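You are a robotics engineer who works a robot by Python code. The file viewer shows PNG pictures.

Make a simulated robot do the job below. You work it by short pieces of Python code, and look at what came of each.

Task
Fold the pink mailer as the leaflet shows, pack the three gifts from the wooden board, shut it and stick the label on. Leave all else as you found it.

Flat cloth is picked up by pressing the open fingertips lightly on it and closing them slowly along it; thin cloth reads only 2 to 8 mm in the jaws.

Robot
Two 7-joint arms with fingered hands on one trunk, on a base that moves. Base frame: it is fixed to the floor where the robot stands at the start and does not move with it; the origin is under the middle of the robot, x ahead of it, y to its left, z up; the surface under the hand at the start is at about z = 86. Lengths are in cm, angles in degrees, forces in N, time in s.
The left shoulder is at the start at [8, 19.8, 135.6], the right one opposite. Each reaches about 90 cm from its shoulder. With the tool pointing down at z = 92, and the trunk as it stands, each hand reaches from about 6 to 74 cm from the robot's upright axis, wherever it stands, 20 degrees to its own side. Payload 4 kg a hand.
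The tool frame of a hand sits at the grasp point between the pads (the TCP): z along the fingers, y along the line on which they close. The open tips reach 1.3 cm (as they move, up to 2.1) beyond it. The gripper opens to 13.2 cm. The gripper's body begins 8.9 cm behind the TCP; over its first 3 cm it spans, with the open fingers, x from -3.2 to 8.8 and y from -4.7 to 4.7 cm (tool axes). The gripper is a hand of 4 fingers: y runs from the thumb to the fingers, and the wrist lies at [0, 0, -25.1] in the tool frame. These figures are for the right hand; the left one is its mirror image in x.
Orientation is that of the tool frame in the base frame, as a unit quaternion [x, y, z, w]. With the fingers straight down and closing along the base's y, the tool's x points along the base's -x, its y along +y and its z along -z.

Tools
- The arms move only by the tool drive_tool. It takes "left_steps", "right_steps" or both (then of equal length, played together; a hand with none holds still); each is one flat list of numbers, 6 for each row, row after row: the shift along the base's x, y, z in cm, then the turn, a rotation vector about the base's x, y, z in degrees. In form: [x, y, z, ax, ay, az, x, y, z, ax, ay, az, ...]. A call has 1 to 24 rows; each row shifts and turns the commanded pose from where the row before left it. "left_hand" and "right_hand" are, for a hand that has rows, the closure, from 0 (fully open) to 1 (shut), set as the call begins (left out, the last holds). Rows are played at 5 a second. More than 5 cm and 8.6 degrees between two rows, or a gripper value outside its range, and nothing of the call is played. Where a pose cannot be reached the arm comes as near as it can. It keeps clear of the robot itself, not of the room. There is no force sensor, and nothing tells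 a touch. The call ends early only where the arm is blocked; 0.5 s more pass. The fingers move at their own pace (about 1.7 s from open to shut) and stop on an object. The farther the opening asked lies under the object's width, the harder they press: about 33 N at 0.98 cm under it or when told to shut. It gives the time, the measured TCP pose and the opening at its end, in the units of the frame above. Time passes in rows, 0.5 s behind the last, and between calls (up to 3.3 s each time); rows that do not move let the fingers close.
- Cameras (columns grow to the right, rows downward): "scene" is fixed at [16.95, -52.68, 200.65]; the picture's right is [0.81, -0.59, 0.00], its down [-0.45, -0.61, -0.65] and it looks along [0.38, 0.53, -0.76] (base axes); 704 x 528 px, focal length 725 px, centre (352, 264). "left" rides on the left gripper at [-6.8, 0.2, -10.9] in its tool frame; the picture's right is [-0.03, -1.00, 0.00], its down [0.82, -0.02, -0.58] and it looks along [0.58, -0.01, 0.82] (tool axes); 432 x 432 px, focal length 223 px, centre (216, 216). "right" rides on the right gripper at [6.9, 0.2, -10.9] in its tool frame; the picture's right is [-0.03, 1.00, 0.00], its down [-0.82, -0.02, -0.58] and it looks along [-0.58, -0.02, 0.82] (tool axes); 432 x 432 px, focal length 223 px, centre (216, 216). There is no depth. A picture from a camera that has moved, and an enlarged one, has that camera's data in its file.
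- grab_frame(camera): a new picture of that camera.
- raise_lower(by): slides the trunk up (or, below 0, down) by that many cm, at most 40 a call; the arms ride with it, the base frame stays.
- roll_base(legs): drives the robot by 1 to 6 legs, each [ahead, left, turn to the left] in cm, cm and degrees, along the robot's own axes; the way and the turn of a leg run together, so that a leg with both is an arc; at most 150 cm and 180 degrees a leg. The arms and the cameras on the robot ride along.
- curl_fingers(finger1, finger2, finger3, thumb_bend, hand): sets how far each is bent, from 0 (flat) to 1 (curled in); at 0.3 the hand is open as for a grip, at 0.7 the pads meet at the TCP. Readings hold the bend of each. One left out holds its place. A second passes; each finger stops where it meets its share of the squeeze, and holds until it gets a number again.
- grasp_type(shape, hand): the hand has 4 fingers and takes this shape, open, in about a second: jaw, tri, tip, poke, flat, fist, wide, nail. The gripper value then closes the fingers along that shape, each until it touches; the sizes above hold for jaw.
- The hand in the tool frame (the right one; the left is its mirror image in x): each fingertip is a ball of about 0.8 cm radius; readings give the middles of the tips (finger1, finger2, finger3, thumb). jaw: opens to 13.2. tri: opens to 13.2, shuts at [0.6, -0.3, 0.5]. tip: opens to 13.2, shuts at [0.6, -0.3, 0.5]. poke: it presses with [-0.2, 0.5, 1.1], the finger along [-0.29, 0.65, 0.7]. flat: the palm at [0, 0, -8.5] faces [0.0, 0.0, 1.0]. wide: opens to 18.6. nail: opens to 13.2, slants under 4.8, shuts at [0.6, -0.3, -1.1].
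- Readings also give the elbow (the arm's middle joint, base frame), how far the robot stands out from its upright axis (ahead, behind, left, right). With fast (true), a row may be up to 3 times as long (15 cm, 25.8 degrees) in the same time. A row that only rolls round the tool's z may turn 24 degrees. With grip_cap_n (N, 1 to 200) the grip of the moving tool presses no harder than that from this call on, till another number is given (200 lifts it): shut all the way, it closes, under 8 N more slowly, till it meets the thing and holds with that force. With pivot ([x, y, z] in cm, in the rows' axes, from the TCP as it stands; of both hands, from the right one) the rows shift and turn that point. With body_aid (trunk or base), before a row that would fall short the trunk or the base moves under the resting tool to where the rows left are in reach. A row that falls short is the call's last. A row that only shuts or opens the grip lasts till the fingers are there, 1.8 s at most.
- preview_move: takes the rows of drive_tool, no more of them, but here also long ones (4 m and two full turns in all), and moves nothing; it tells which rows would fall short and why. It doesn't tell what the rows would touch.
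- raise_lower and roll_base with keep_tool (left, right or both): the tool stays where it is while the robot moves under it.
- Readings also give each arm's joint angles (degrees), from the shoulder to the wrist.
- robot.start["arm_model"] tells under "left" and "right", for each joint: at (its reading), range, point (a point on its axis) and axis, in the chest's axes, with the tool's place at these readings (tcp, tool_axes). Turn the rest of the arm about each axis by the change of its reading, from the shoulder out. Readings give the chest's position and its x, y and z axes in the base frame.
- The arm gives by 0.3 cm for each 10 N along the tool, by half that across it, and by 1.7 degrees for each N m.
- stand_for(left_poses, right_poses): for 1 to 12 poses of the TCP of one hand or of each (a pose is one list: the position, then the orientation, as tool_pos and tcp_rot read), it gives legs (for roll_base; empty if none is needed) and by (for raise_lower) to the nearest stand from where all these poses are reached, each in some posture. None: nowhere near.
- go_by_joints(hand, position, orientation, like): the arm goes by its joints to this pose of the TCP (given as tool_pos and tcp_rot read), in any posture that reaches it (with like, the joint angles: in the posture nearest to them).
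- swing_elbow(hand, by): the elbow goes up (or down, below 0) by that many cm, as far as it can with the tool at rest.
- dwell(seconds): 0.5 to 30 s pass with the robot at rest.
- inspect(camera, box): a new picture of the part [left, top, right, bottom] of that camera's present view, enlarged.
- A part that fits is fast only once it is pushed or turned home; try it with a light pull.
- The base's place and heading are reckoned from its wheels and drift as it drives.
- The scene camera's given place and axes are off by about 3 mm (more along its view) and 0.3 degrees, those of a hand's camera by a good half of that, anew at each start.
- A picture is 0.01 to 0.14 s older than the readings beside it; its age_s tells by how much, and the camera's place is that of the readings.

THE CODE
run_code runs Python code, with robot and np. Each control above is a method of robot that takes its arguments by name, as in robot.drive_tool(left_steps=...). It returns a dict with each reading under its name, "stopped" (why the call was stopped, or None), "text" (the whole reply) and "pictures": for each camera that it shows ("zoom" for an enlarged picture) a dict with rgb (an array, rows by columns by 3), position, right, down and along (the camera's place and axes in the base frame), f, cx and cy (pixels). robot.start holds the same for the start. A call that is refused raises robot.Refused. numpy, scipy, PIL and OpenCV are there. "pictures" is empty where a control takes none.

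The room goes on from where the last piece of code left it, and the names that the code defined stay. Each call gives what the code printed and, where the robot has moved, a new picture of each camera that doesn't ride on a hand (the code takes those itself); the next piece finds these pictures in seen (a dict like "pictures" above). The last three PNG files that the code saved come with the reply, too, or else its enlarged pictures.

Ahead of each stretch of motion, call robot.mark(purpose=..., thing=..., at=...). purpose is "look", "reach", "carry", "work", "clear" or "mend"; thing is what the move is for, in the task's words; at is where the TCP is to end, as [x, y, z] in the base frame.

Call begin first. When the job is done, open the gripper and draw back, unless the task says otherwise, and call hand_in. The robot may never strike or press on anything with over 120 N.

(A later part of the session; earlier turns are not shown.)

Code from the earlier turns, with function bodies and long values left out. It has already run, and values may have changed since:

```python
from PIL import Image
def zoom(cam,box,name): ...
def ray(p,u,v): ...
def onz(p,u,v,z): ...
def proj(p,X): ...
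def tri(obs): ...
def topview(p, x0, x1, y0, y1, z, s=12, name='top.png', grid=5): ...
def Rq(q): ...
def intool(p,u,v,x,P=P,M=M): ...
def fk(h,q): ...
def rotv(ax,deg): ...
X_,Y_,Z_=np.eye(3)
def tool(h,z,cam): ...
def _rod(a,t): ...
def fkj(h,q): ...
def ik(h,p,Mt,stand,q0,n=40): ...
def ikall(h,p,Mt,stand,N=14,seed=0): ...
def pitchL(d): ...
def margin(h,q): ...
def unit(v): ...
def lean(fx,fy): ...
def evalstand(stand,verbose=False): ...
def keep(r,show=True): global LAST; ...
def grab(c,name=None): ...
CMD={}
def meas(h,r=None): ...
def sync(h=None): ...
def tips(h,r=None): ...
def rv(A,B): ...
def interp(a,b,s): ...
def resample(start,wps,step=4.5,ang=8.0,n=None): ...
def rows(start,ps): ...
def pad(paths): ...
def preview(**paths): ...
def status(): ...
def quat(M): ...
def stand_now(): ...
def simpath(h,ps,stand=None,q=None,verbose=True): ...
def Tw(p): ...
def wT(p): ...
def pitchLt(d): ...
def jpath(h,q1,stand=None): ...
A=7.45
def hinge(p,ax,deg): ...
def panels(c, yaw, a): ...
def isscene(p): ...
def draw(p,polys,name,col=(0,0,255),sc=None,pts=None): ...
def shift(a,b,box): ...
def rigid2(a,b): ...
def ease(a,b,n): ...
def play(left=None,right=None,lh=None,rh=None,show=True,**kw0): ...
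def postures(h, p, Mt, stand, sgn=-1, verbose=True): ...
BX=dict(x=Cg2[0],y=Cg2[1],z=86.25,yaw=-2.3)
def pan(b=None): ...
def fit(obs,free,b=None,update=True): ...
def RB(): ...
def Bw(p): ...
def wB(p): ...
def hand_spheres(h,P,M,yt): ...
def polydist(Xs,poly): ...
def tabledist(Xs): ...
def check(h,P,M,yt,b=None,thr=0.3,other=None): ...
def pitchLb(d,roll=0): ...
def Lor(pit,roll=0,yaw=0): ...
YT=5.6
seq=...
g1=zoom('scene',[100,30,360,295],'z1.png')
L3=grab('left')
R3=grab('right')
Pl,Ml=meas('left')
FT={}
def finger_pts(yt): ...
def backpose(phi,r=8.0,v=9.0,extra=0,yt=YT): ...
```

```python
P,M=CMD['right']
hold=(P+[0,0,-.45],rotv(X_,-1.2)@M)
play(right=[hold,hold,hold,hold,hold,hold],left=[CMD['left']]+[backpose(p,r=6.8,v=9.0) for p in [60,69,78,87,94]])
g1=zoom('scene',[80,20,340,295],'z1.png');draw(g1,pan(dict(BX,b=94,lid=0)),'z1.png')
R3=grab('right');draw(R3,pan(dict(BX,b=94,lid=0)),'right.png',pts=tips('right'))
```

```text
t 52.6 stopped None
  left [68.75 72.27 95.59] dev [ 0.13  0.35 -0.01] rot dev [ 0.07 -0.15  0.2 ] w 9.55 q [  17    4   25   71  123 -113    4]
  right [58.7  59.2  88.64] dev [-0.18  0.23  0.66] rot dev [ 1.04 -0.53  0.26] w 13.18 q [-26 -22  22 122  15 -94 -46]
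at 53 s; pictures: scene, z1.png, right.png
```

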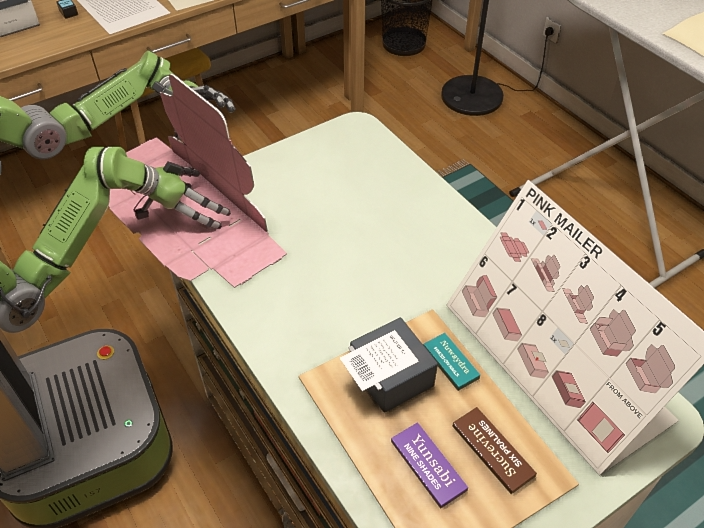

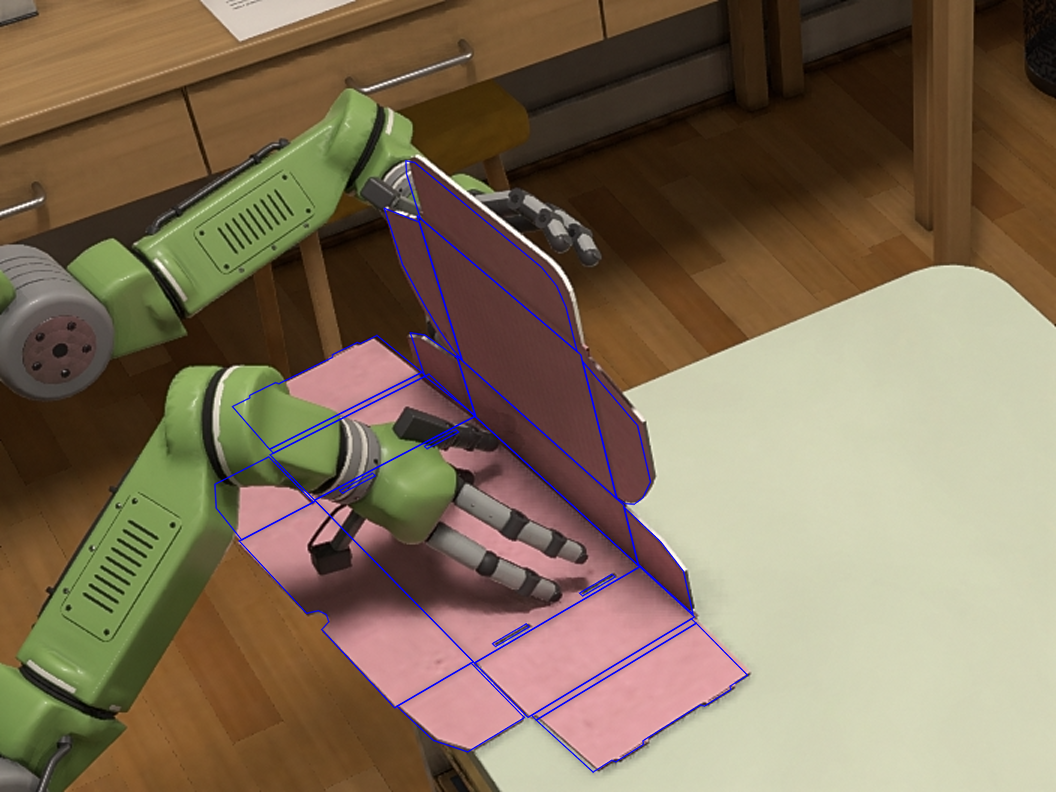

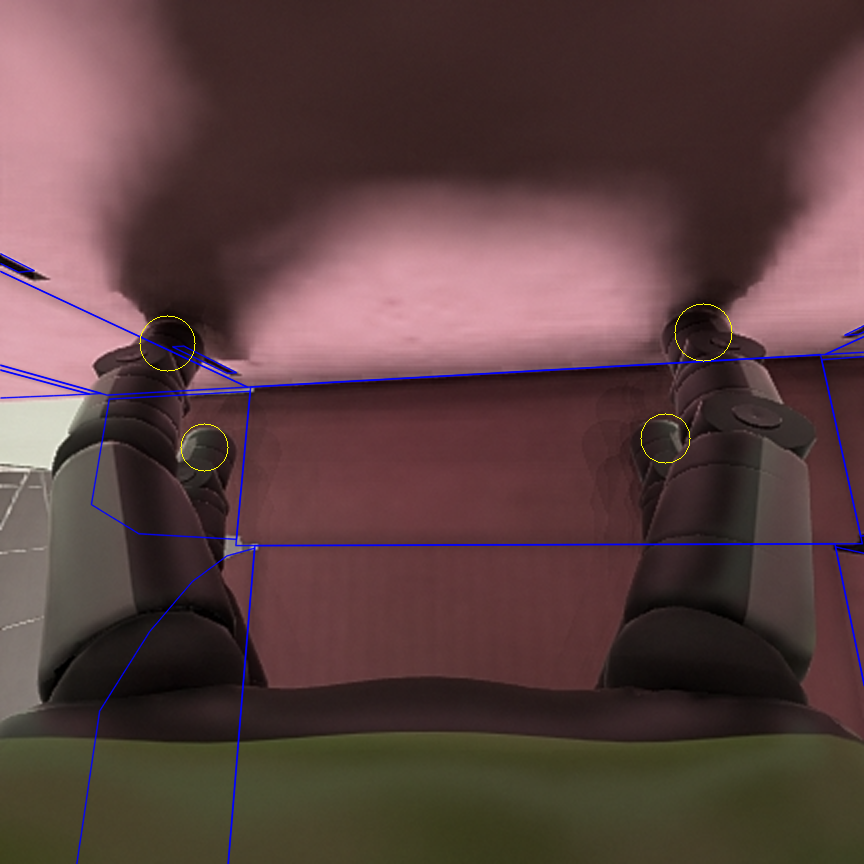

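```python
play(left=[backpose(p,r=6.8,v=9.0) for p in [102,109,114,116]])
g1=zoom('scene',[80,20,340,295],'z1.png');draw(g1,pan(dict(BX,b=114,lid=0)),'z1.png')
robot.mark(purpose='clear',thing='back wall of the pink mailer',at=[float(x) for x in backpose(80,r=6.8)[0]])
play(left=[backpose(p,r=6.8,v=9.0) for p in [110,100,90,80]])
g2=zoom('scene',[80,20,340,295],'z2.png');draw(g2,pan(dict(BX,b=85,lid=0)),'z2.png')
L3=grab('left');draw(L3,pan(dict(BX,b=85,lid=0)),'left.png',pts=tips('left'))
```

```text
t 53.9 stopped None
  left [65.56 71.82 96.48] dev [0.15 0.17 0.16] rot dev [-0.1  -0.5  -0.24] w 9.56 q [  17   -2   26   78  125 -113   -6]
  right [58.64 59.23 88.65] dev [-0.24  0.26  0.67] rot dev [ 1.11 -0.43  0.41] w 13.18 q [-26 -22  22 122  15 -94 -47]
t 55.2 stopped None
  left [70.59 72.09 94.48] dev [ 0.05  0.01 -0.09] rot dev [-0.3  -0.14 -0.02] w 9.58 q [  17    8   24   64  123 -113    8]
  right [58.83 59.09 88.73] dev [-0.05  0.12  0.75] rot dev [ 1.17 -0.43  0.56] w 13.07 q [-26 -22  22 122  15 -94 -46]
at 55 s; pictures: scene, z1.png, z2.png, left.png
```

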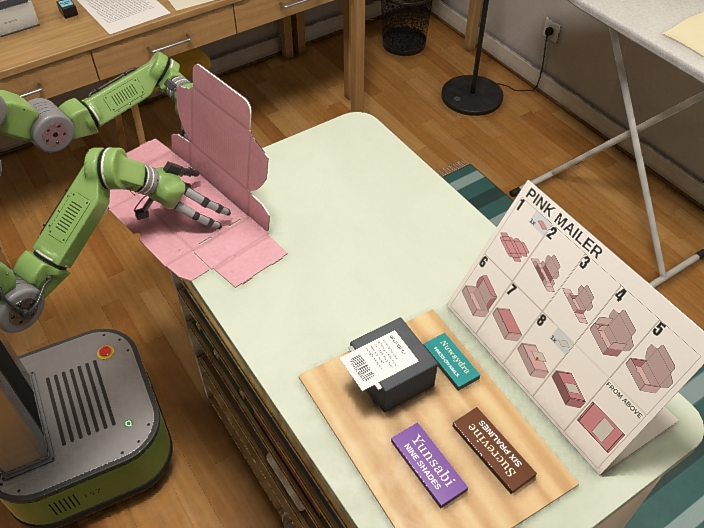

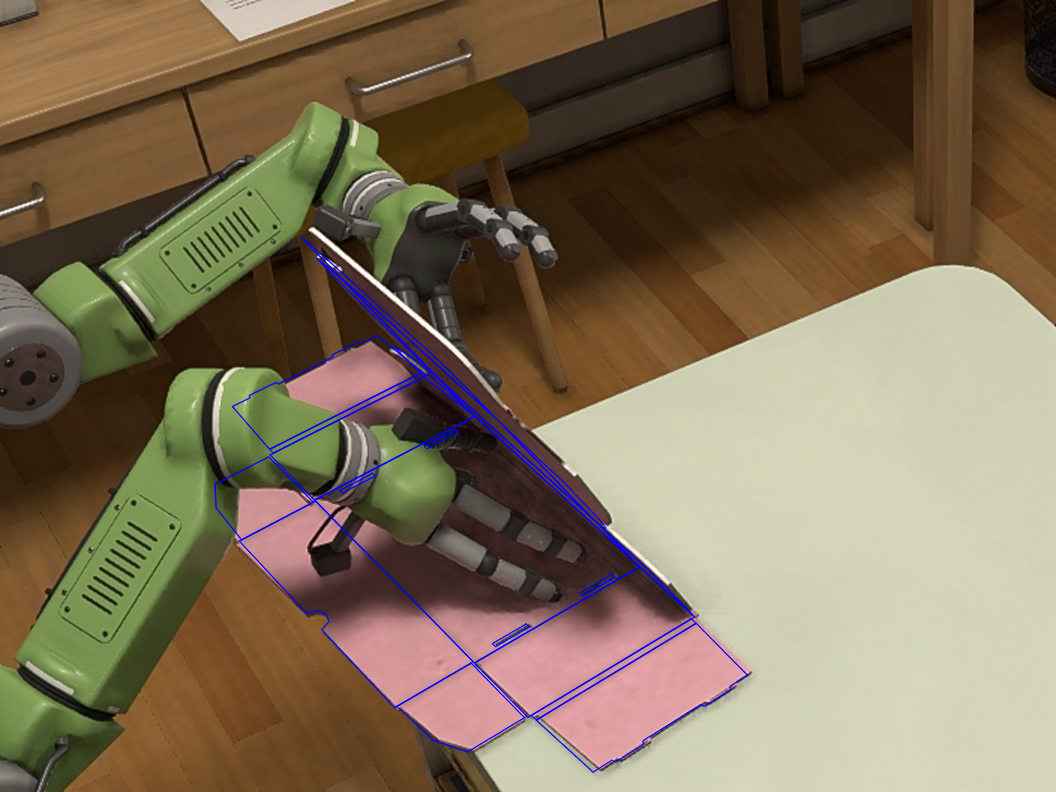

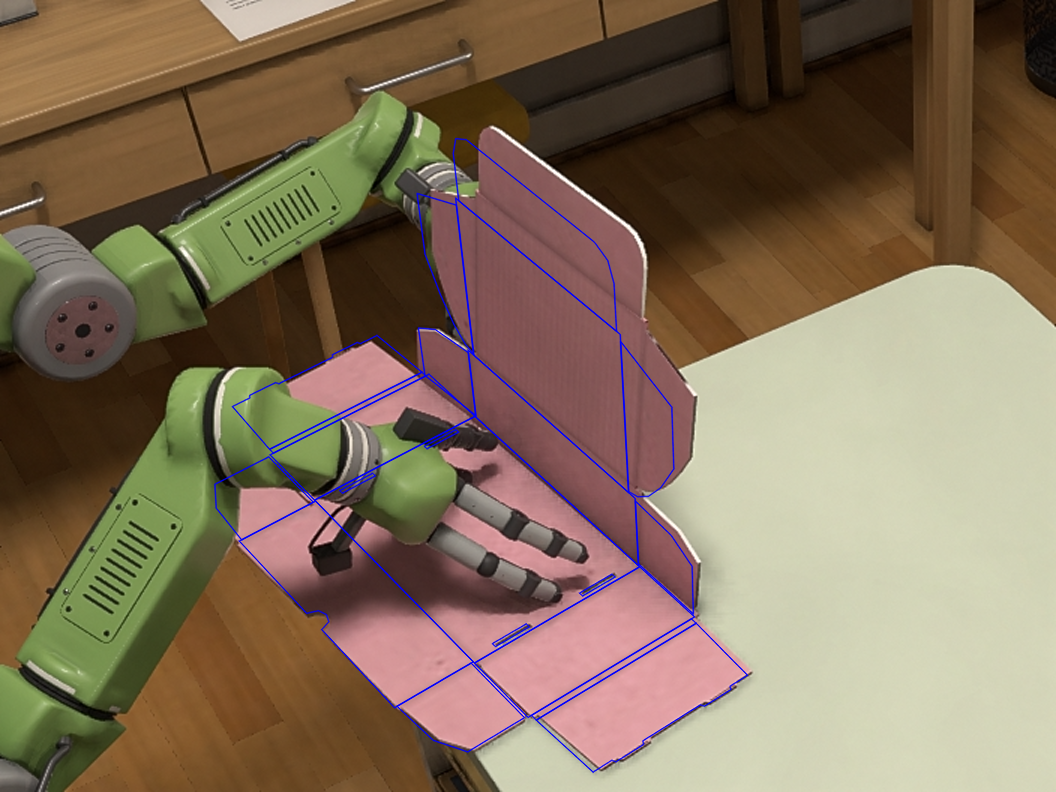

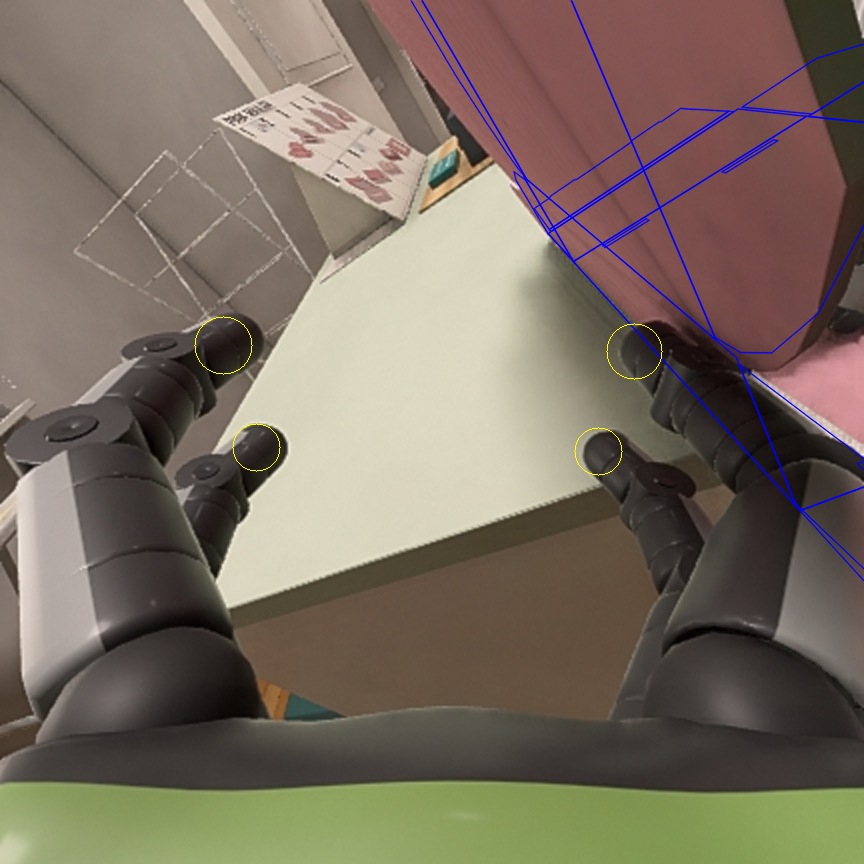

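```python
BX.update(b=80,lid=0)
fit([(g2,'iR',11,600,768),(g2,'iR',2,750,672),(g2,'dR',5,695,393),(g2,'iL',2,373,341),(g2,'lid',1,648,320),(g2,'dL',5,435,193),(g2,'ebR',3,700,565)],['x','y','yaw','b','lid'])
play(left=[backpose(p,r=6.8,v=9.0) for p in [72,64]])
g2=zoom('scene',[80,20,340,295],'z2.png');draw(g2,pan(dict(BX,b=70,lid=0)),'z2.png')
L3=grab('left');draw(L3,pan(dict(BX,b=70,lid=0)),'left.png',pts=tips('left'))
```

```text
{'x': 56.21, 'y': 61.33, 'yaw': 6.34, 'b': 81.24, 'lid': -3.62} res [ 0.2  2.9  2.   0.1  1.6  2.7 -1.9 -2.8 -0.1  2.7 -0.7 -5.1 -1.5 -2.6]
t 56.1 stopped None
  left [72.18 72.38 92.74] dev [-0.02  0.01 -0.13] rot dev [-0.11 -0.15 -0.16] w 9.58 q [  17   14   21   57  122 -114   13]
  right [58.84 59.04 88.74] dev [-0.04  0.07  0.76] rot dev [ 1.15 -0.54  0.3 ] w 13.15 q [-26 -22  22 122  15 -94 -46]
at 56 s; pictures: scene, z2.png, left.png
```

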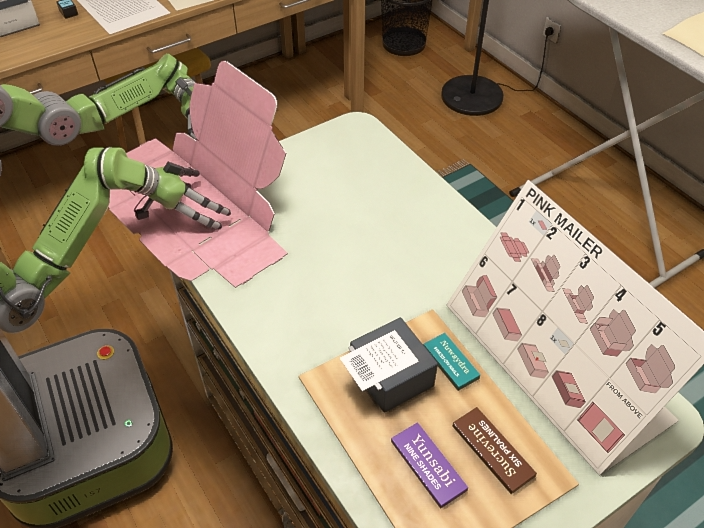

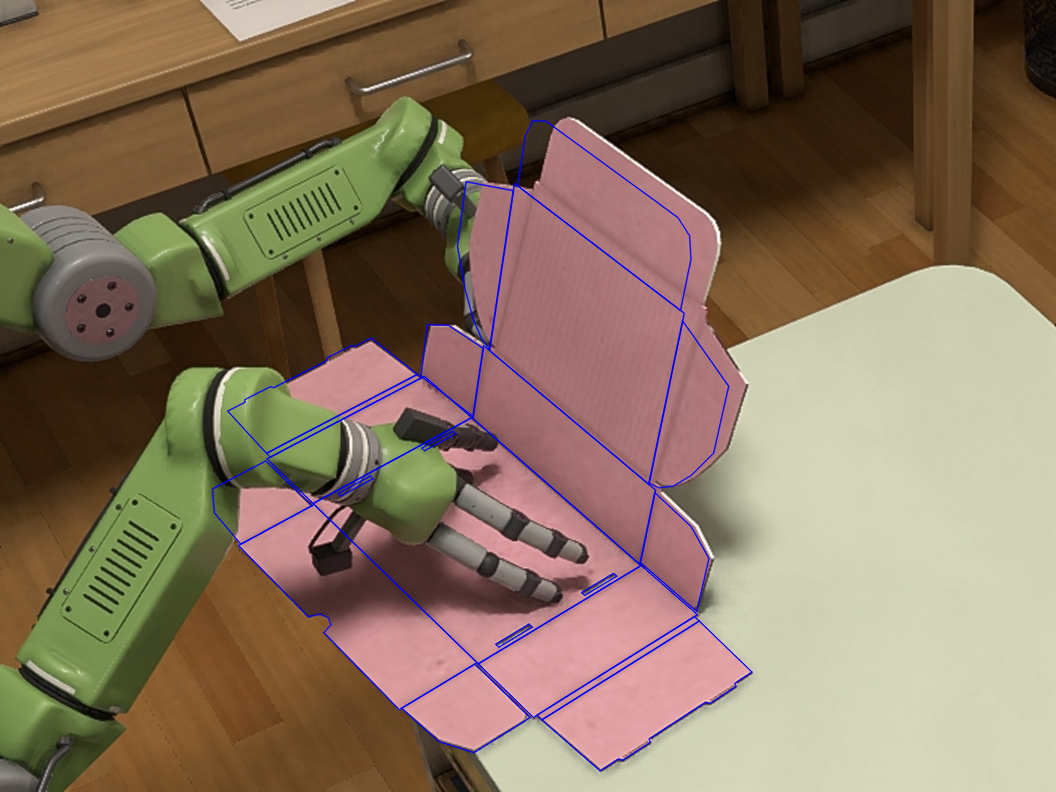

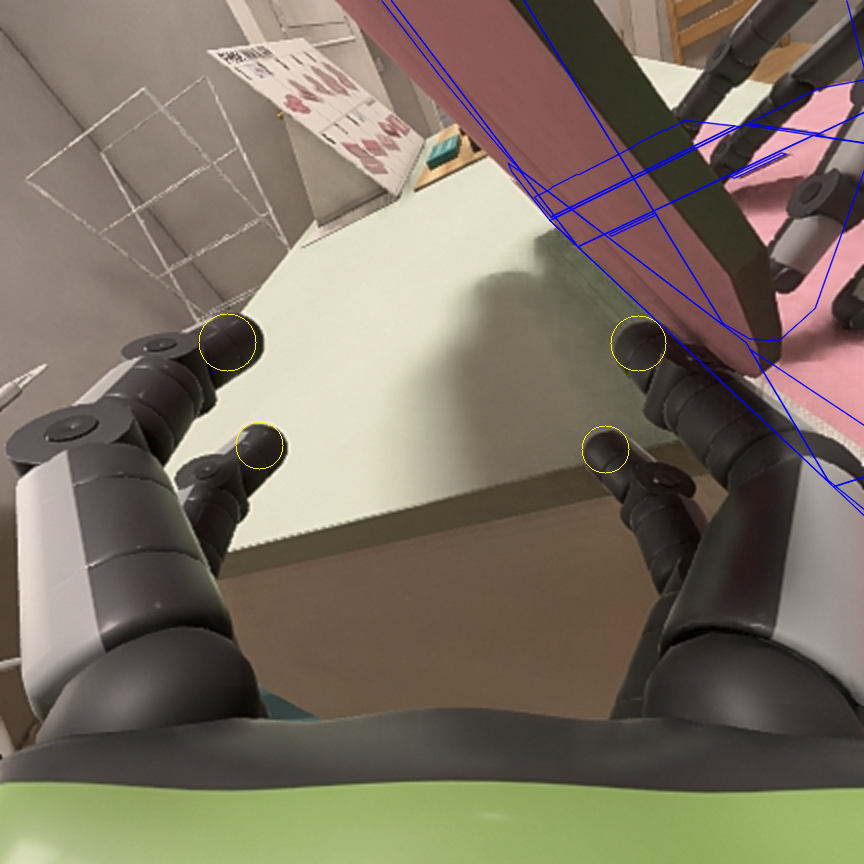

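```python
BX.update(b=67,lid=-3)
fit([(g2,'iR',11,600,768),(g2,'iR',2,750,672),(g2,'dR',5,747,385),(g2,'iL',2,373,341),(g2,'lid',1,711,310),(g2,'dL',5,481,184),(g2,'ebR',3,713,557),(g2,'lid',2,539,181),(g2,'b',1,657,487)],['x','y','yaw','b','lid'])
print(check('left',*meas('left'),5.6,thr=1))
z=zoom('left',[280,110,420,250],'z1.png');draw(z,pan(),'z2.png')
Image.fromarray(z['rgb']).resize((864,864),Image.BICUBIC).point(lambda v:int(255*(v/255)**.6)).save('z1.png')
```

```text
{'x': 56.2, 'y': 61.34, 'yaw': 6.47, 'b': 68.06, 'lid': -6.11} res [ 0.8  2.5  2.3 -0.5  1.3 -1.9 -2.7 -2.7 -3.3  0.5  4.3 -3.1 -2.2  0.5 -1.3  1.4  0.8  2. ]
fc-_shaft/b -0.0, fc-_tip/b 0.6, fc-_shaft/lid 0.3, fc-_tip/lid 0.6, fc-_shaft/ebL -0.1, fc-_shaft/dL 0.2
at 56 s; pictures: z2.png, z1.png
```

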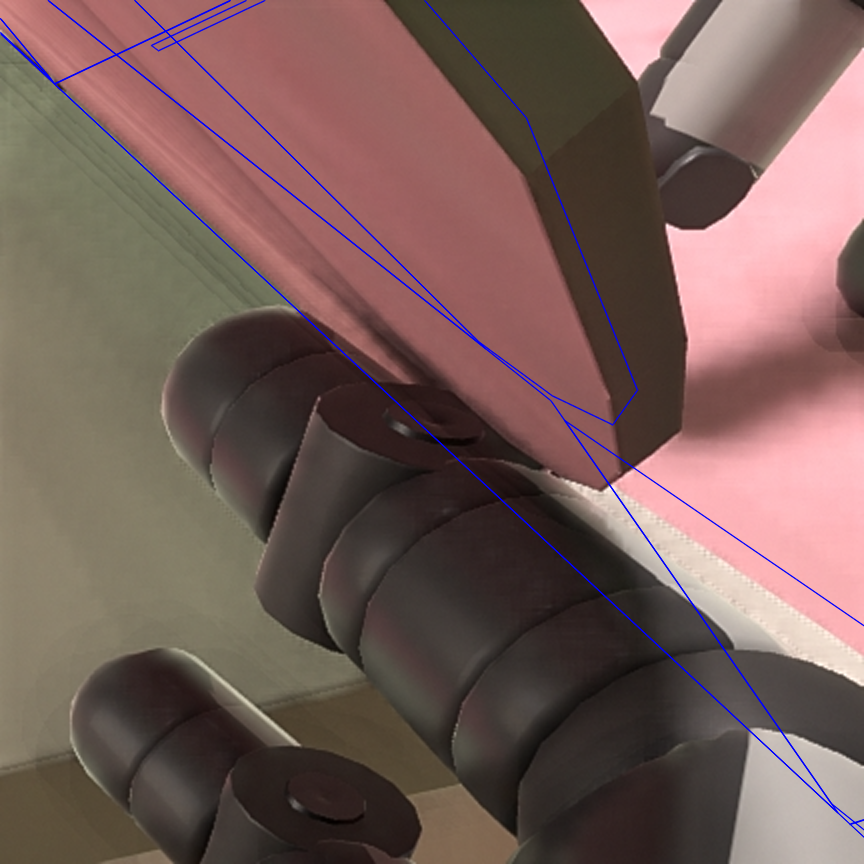

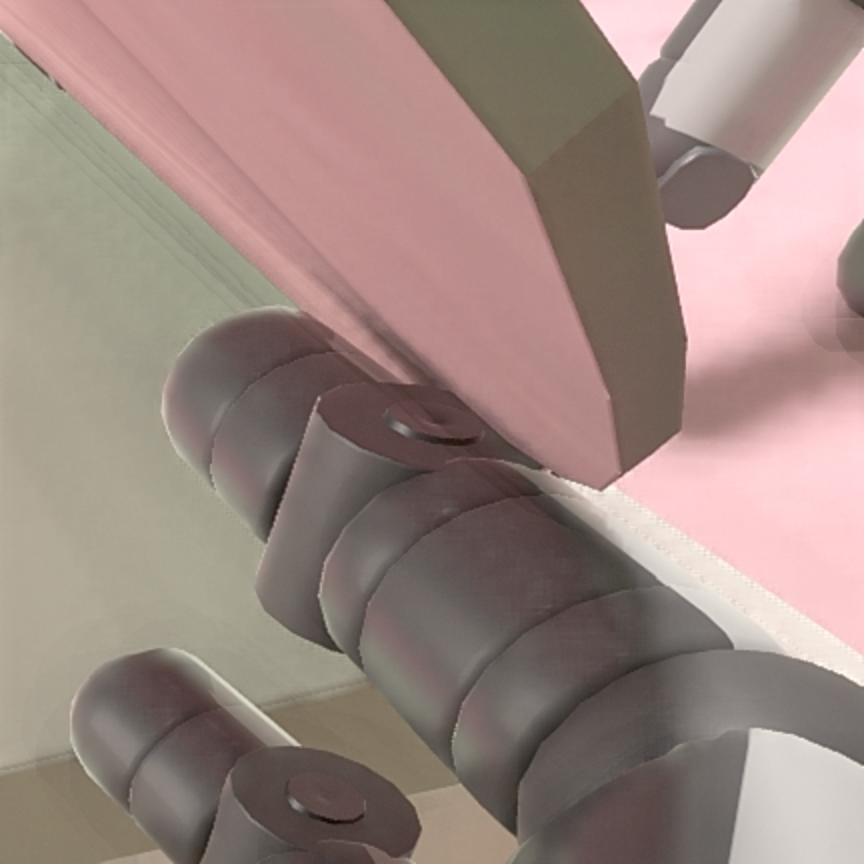

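```python
play(left=[backpose(p,r=6.8,v=9.0) for p in [56,49]])
g2=zoom('scene',[80,20,340,295],'z2.png');draw(g2,pan(),'z2.png')
L3=grab('left');draw(L3,pan(),'left.png',pts=tips('left'))
```

```text
t 57.0 stopped None
  left [73.67 72.63 90.78] dev [ 0.09  0.09 -0.11] rot dev [-0.48 -0.09 -0.03] w 9.56 q [  17   20   18   49  122 -114   15]
  right [58.85 59.04 88.76] dev [-0.03  0.07  0.78] rot dev [ 1.05 -0.43  0.26] w 13.2 q [-26 -22  22 122  15 -94 -46]
at 57 s; pictures: scene, z2.png, left.png
```

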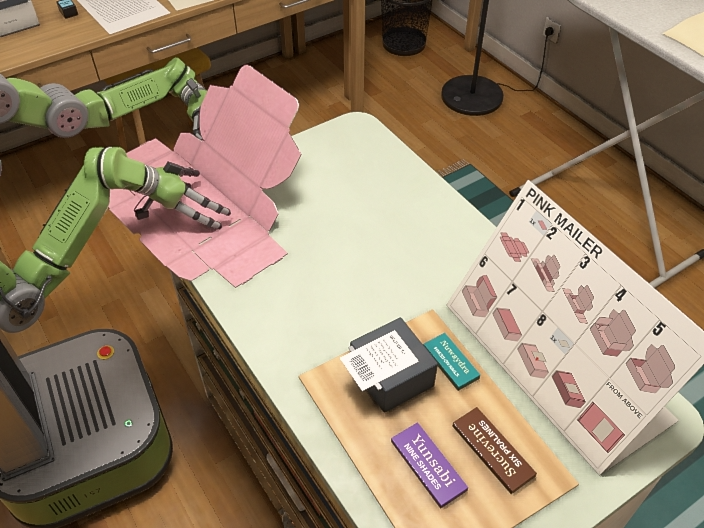

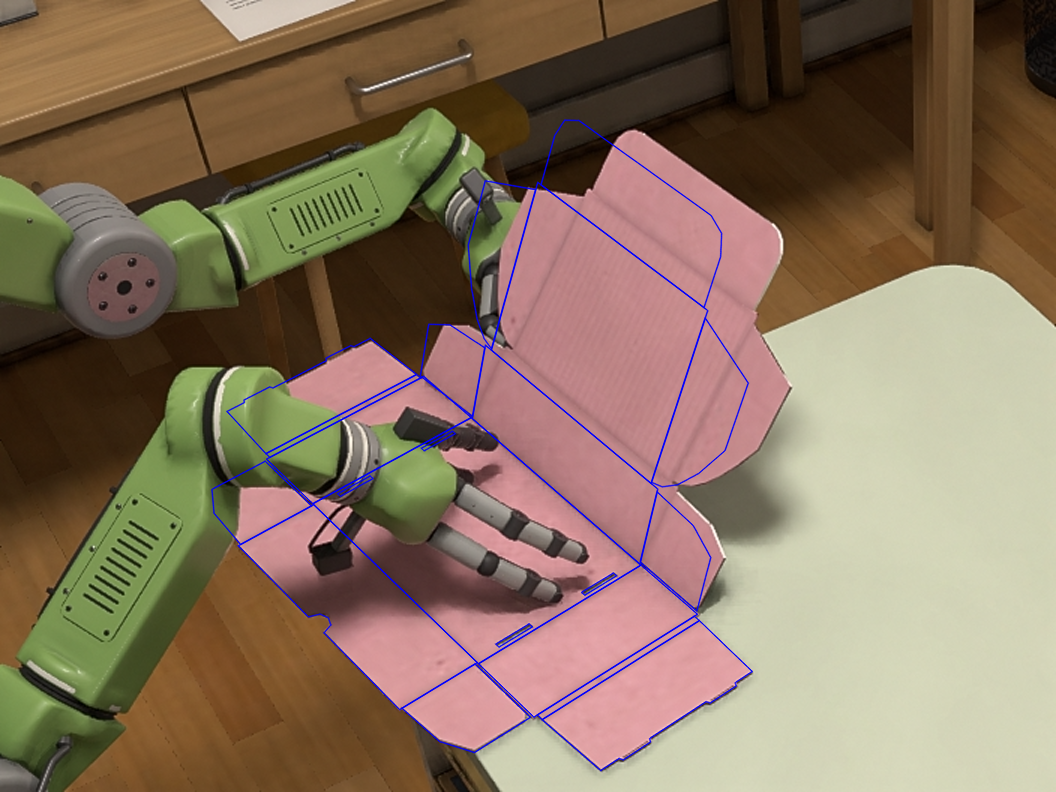

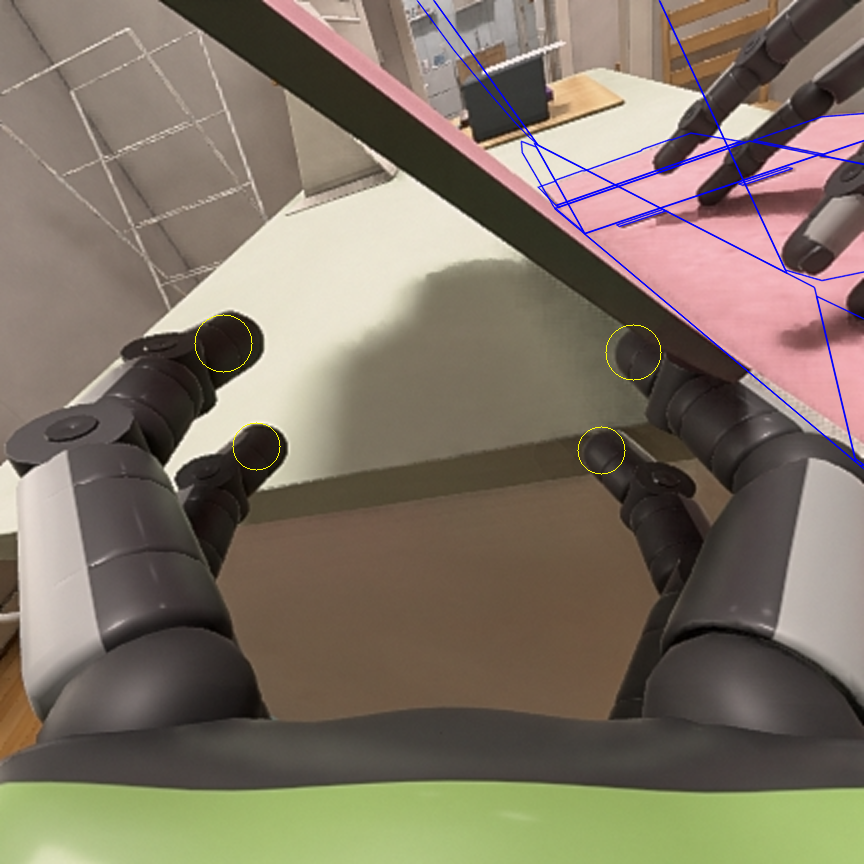

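```python
BX.update(b=53,lid=-6)
fit([(g2,'dR',5,791,386),(g2,'lid',1,759,314),(g2,'dL',5,527,189),(g2,'ebR',3,725,558),(g2,'lid',2,591,189),(g2,'b',1,678,487)],['b','lid'])
play(left=[backpose(p,r=6.8,v=9.3) for p in [41,33]])
g2=zoom('scene',[80,20,340,295],'z2.png');draw(g2,pan(),'z2.png')
L3=grab('left');draw(L3,pan(),'left.png',pts=tips('left'))
```

```text
{'b': 51.1, 'lid': -1.98} res [ 1.  -0.5 -1.6  1.4  3.6 -1.6  0.1 -1.7 -2.4  1.1 -0.8  1.1]
t 57.9 stopped None
  left [74.54 73.13 88.46] dev [-0.    0.17 -0.01] rot dev [-0.31 -0.09 -0.15] w 9.56 q [  17   26   13   41  122 -115   17]
  right [58.86 59.04 88.75] dev [-0.02  0.07  0.77] rot dev [ 1.15 -0.54  0.3 ] w 13.2 q [-26 -22  22 122  15 -94 -46]
at 58 s; pictures: scene, z2.png, left.png
```

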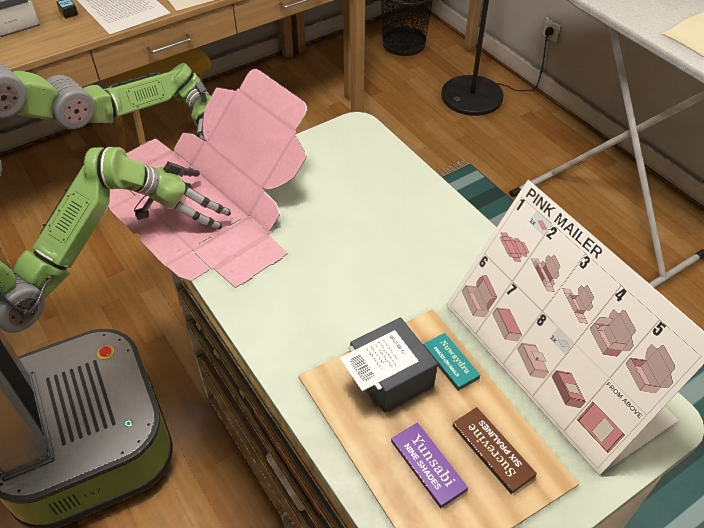

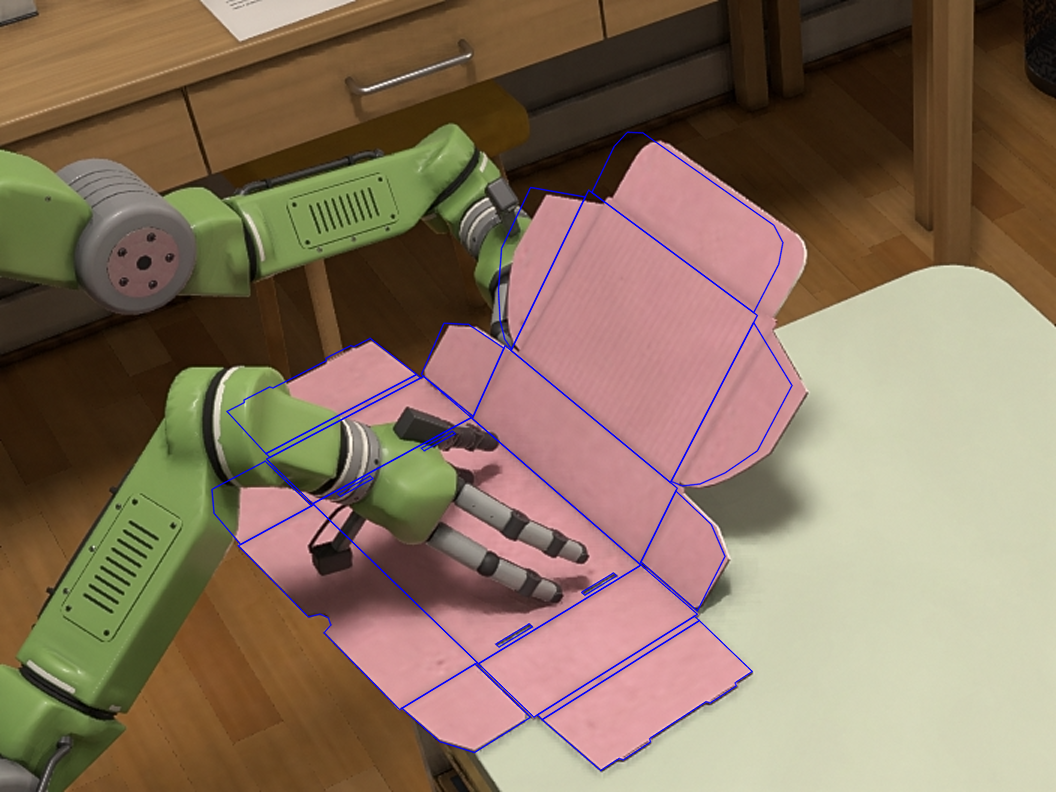

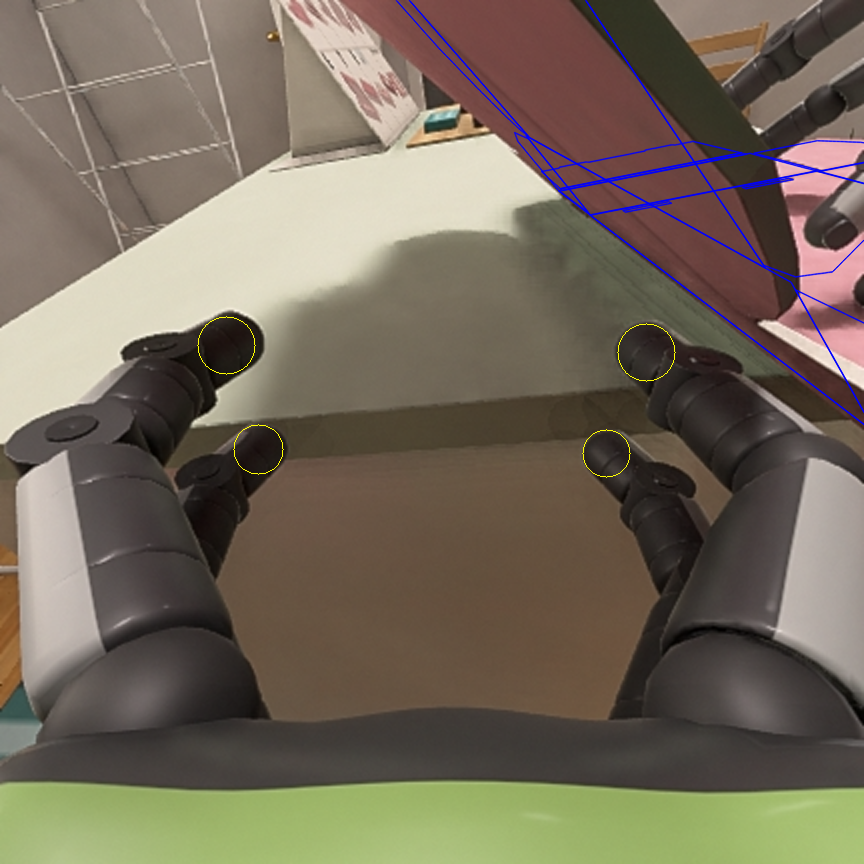

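```python
fit([(g2,'dR',5,807,391),(g2,'lid',1,777,321),(g2,'dL',5,545,195),(g2,'ebR',3,730,558),(g2,'lid',2,609,198)],['b','lid'])
BX['ebL']=2
def holdpose(h,u,v,ln,press=0,yaw=0,side=0,zs=86.3):
    M=RB()@rotv(Z_,yaw)@rotv(X_,side)@tool(h,lean(ln,0),-X_)
    tip=Bw([u,v,0]);tip[2]=zs+.8-press
    return tip-M@np.array([1.8 if h=='right' else -1.8,0,.5]),M
def backpose(phi,r=6.6,v=9.0,extra=0,yt=YT):
    ph=np.radians(phi);d=1.0+extra
    tip=Bw([A+r*np.cos(ph)+d*np.sin(ph),v,r*np.sin(ph)-d*np.cos(ph)])
    M=rotv(RB()@X_,np.interp(phi,[90,160],[0,20]))@Lor(np.interp(phi,[0,90,160],[6,6,0]),np.interp(phi,[0,56,130,180],[6,-22,-65,-110]),-4)
    return tip-M@np.array([-1.8,-yt,.5]),M
H2=holdpose('right',-5.3,-1.2,70)
H1=(meas('right')[0]+[0,0,.8],meas('right')[1])
Hm=holdpose('right',-3,-1.8,52,press=-1)
pr=resample(CMD['right'],[H1],n=1)+resample(H1,[Hm,holdpose('right',-5.3,-1.2,70,press=-.8)],step=2,ang=6)+[holdpose('right',-5.3,-1.2,70,press=p) for p in (0,.6)]
for P_,M_ in pr: print(check('right',P_,M_,7.4,thr=.6))
Q=simpath('right',pr);print(fkj('right',Q[-1])[3]);preview(right=pr)
for phi in [50,70,90,110,130,145,155,165]:
    P,M=backpose(phi)
    b=dict(BX,b=phi,lid=0);q,e,_=ik('left',P,M,stand_now(),[13,20,10,60,120,-112,0])
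    print(phi,'ik %.1f'%e,np.round(q).astype(int),check('left',P,M,YT,b,thr=.5,other=('right',*H2,7.4)),'|R:',check('right',*H2,7.4,b,thr=-.1))
```

```text
{'b': 45.04, 'lid': -1.96} res [ 0.8 -0.2 -1.4  1.2  2.4 -0.9 -0.4 -0.9 -1.4 -0.1]







fc+_shaft/base 0.2, fc+_tip/base -0.0, fc-_shaft/base 0.2, fc-_tip/base -0.0, fc+_shaft/f 0.6, fc-_shaft/f 0.6, fc+_shaft/table 0.4, fc+_tip/table 0.1, fc-_shaft/table 0.4, fc-_tip/table 0.1
fc+_shaft/base -0.4, fc+_tip/base -0.6, fc-_shaft/base -0.4, fc-_tip/base -0.6, fc+_shaft/f -0.0, fc-_shaft/f -0.0, fc+_shaft/table -0.2, fc+_tip/table -0.5, fc-_shaft/table -0.2, fc-_tip/table -0.5
right max err 0.00 at 6 qmin [-30 -46   9 122 -20 -95 -63] qmax [-23 -23  24 134  16 -32 -46] end [-30 -46   9 131 -20 -32 -52] elbow minz 93
[[  7.66 -19.93  10.01]
 [  7.68 -19.92   0.01]
 [ -2.74 -25.84 -11.76]
 [ -9.01 -29.39 -27.35]
 [ -0.3  -24.45 -30.2 ]
 [ 17.7  -14.25 -28.61]
 [ 24.01 -12.42 -31.01]]
every row is in reach
right fingertips at the last pose, as now bent (base frame): [[50.2, 67.0, 86.4], [51.4, 67.1, 89.8], [53.0, 52.4, 89.8], [51.8, 52.2, 86.4]]
50 ik 0.0 [  16   21   11   57  121 -113   16] fc-_shaft/b -0.5, fc-_tip/b 0.1, fc-_shaft/lid -0.1, fc-_tip/lid 0.1, fc-_shaft/ebL -0.5, fc-_shaft/dL -0.1 |R: 
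70 ik 0.0 [  16   14   14   67  122 -112   12] fc-_shaft/b -0.5, fc-_tip/b 0.1, fc-_shaft/lid -0.1, fc-_tip/lid 0.1, fc-_shaft/ebL -0.6, fc-_shaft/dL -0.1 |R: 
90 ik 0.0 [  16    7   17   77  122 -111    5] fc-_shaft/b -0.6, fc-_tip/b 0.1, fc-_shaft/lid -0.2, fc-_tip/lid 0.1, fc-_shaft/ebL -0.6, fc-_shaft/dL -0.2 |R: 
110 ik 0.0 [  16    1   20   85  119 -113    0] fc-_shaft/b -0.5, fc-_tip/b 0.1, fc-_shaft/lid -0.2, fc-_tip/lid 0.1, fc-_shaft/ebL -0.5, fc-_shaft/dL -0.3 |R: 
130 ik 0.0 [  14   -3   21   92  117 -116   -5] fc-_shaft/b -0.3, fc-_tip/b 0.1, fc-_shaft/lid -0.1, fc-_tip/lid 0.1, fc-_shaft/ebL -0.3, fc-_shaft/dL -0.2 |R: 
145 ik 0.0 [  13   -6   22   98  115 -118  -15] fc-_shaft/b -0.1, fc-_tip/b 0.1, fc-_shaft/lid 0.1, fc-_tip/lid 0.1, fc-_shaft/ebL -0.1, fc-_shaft/dL 0.0 |R: 
155 ik 0.0 [  12   -8   22  101  114 -120  -21] fc-_shaft/b 0.1, fc-_tip/b 0.1, fc-_shaft/lid 0.1, fc-_tip/lid 0.1, fc-_shaft/ebL 0.0, fc-_shaft/dL 0.2 |R: box/t -1.3
165 ik 0.0 [  11   -9   21  103  113 -120  -30] fc-_shaft/b 0.1, fc-_tip/b 0.1, fc-_shaft/lid 0.2, fc-_tip/lid 0.1, fc-_shaft/ebL 0.1, fc-_shaft/dL 0.3 |R: body/t -3.3, wrist/t -0.4
at 58 s; pictures: scene
```

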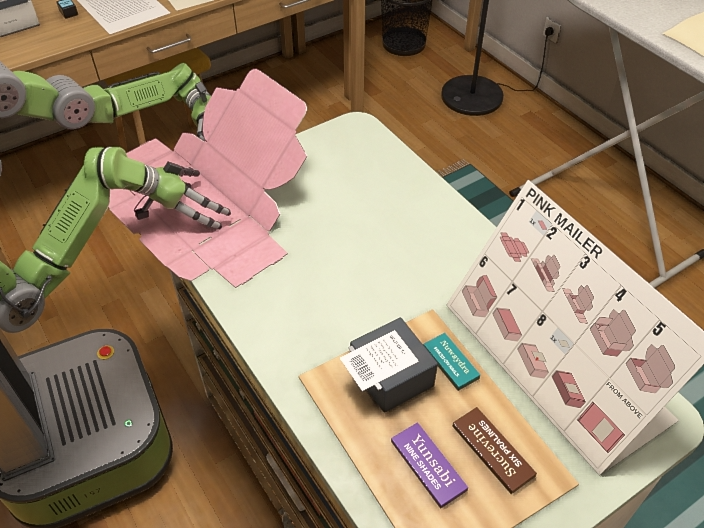

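```python
pr=pr[:-1]+[holdpose('right',-5.3,-1.2,70,press=.45)]
robot.mark(purpose='reach',thing='floor of the pink mailer',at=[float(x) for x in pr[-1][0]])
play(right=pr)
print(wB(tips('right')))
robot.mark(purpose='work',thing='back wall of the pink mailer',at=[float(x) for x in backpose(155)[0]])
play(left=[backpose(p) for p in [40,50,61,72,84,96,108]])
g2=zoom('scene',[60,20,320,295],'z2.png');draw(g2,pan(dict(BX,b=108,lid=0)),'z2.png')
```

```text
t 60.1 stopped None
  left [74.59 72.92 88.41] dev [ 0.05 -0.04 -0.06] rot dev [-0.15 -0.16  0.03] w 9.56 q [  17   26   14   41  122 -115   17]
  right [50.97 59.65 88.79] dev [-0.24  0.08  0.28] rot dev [ 0.2  -0.42 -0.33] w 13.08 q [-31 -43   3 135 -21 -33 -49]
[[-5.46  6.34  0.71]
 [-4.2   6.29  4.07]
 [-4.35 -8.52  4.01]
 [-5.56 -8.49  0.68]]
t 61.9 stopped None
  left [66.32 71.35 96.22] dev [-0.01 -0.2   0.02] rot dev [-0.07 -0.5   0.16] w 9.55 q [  16   -2   29   78  120 -113   -1]
  right [50.92 59.59 88.85] dev [-0.29  0.02  0.34] rot dev [ 0.03 -0.34  0.12] w 13.09 q [-31 -43   3 135 -21 -33 -50]
at 62 s; pictures: scene, z2.png
```

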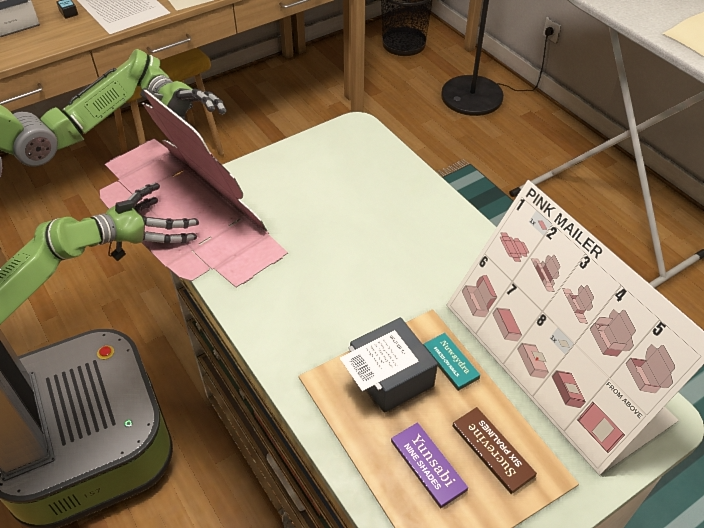

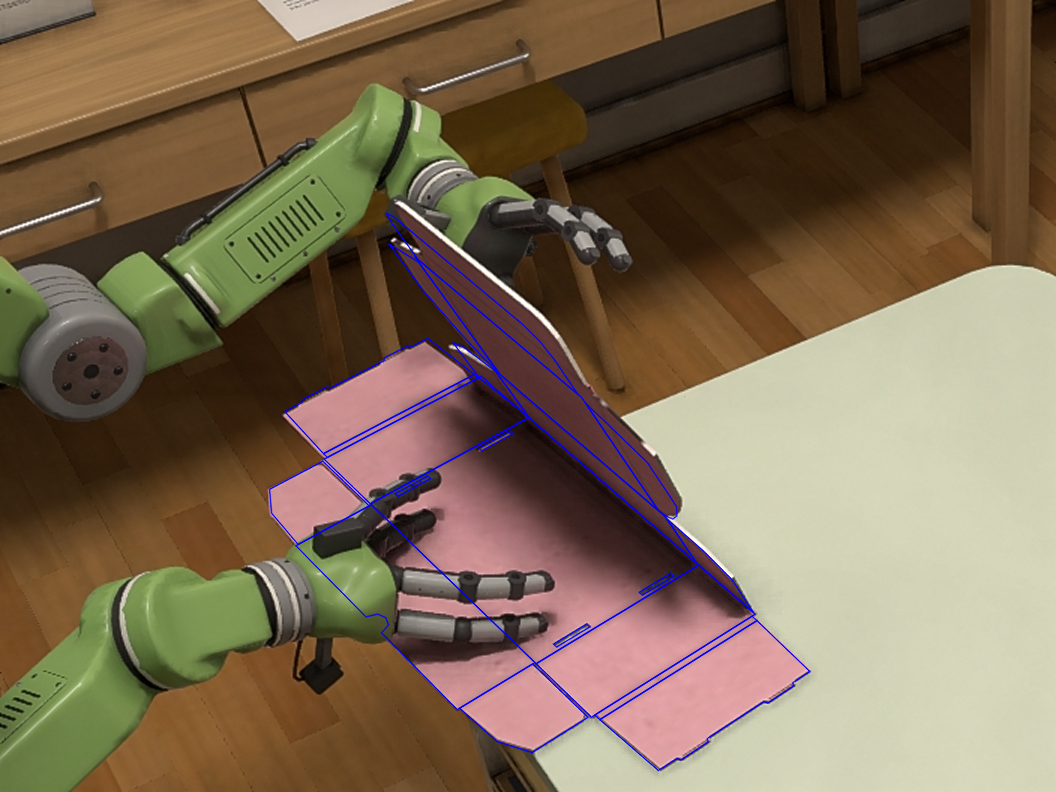

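```python
play(left=[backpose(p) for p in [117,127,136]])
dv=np.linalg.norm(meas('left')[0]-CMD['left'][0])
g1=zoom('scene',[60,60,320,295],'z1.png');draw(g1,pan(dict(BX,b=136,lid=0)),'z1.png')
if dv<0.5:
    play(left=[backpose(p) for p in [144,151,156,159]])
    g2=zoom('scene',[60,60,320,295],'z2.png');draw(g2,pan(dict(BX,b=158,lid=0)),'z2.png')
    L3=grab('left');draw(L3,pan(dict(BX,b=158,lid=0)),'left.png',pts=tips('left'))
```

```text
t 63.0 stopped None
  left [62.29 70.16 96.28] dev [ 0.08 -0.16  0.1 ] rot dev [-0.09 -0.24 -0.01] w 9.55 q [  14   -9   31   88  116 -117  -11]
  right [50.92 59.58 88.85] dev [-0.29  0.01  0.34] rot dev [ 0.01 -0.59 -0.04] w 13.18 q [-31 -43   3 135 -21 -33 -50]
t 64.3 stopped None
  left [59.07 69.31 95.67] dev [0.36 0.18 0.69] rot dev [ 0.41 -1.26 -0.03] w 9.36 q [  12  -12   31   96  113 -121  -25]
  right [50.91 59.62 88.85] dev [-0.3   0.05  0.34] rot dev [ 0.06 -0.43  0.27] w 13.17 q [-31 -43   3 135 -21 -33 -50]
at 65 s; pictures: scene, z1.png, z2.png, left.png
```

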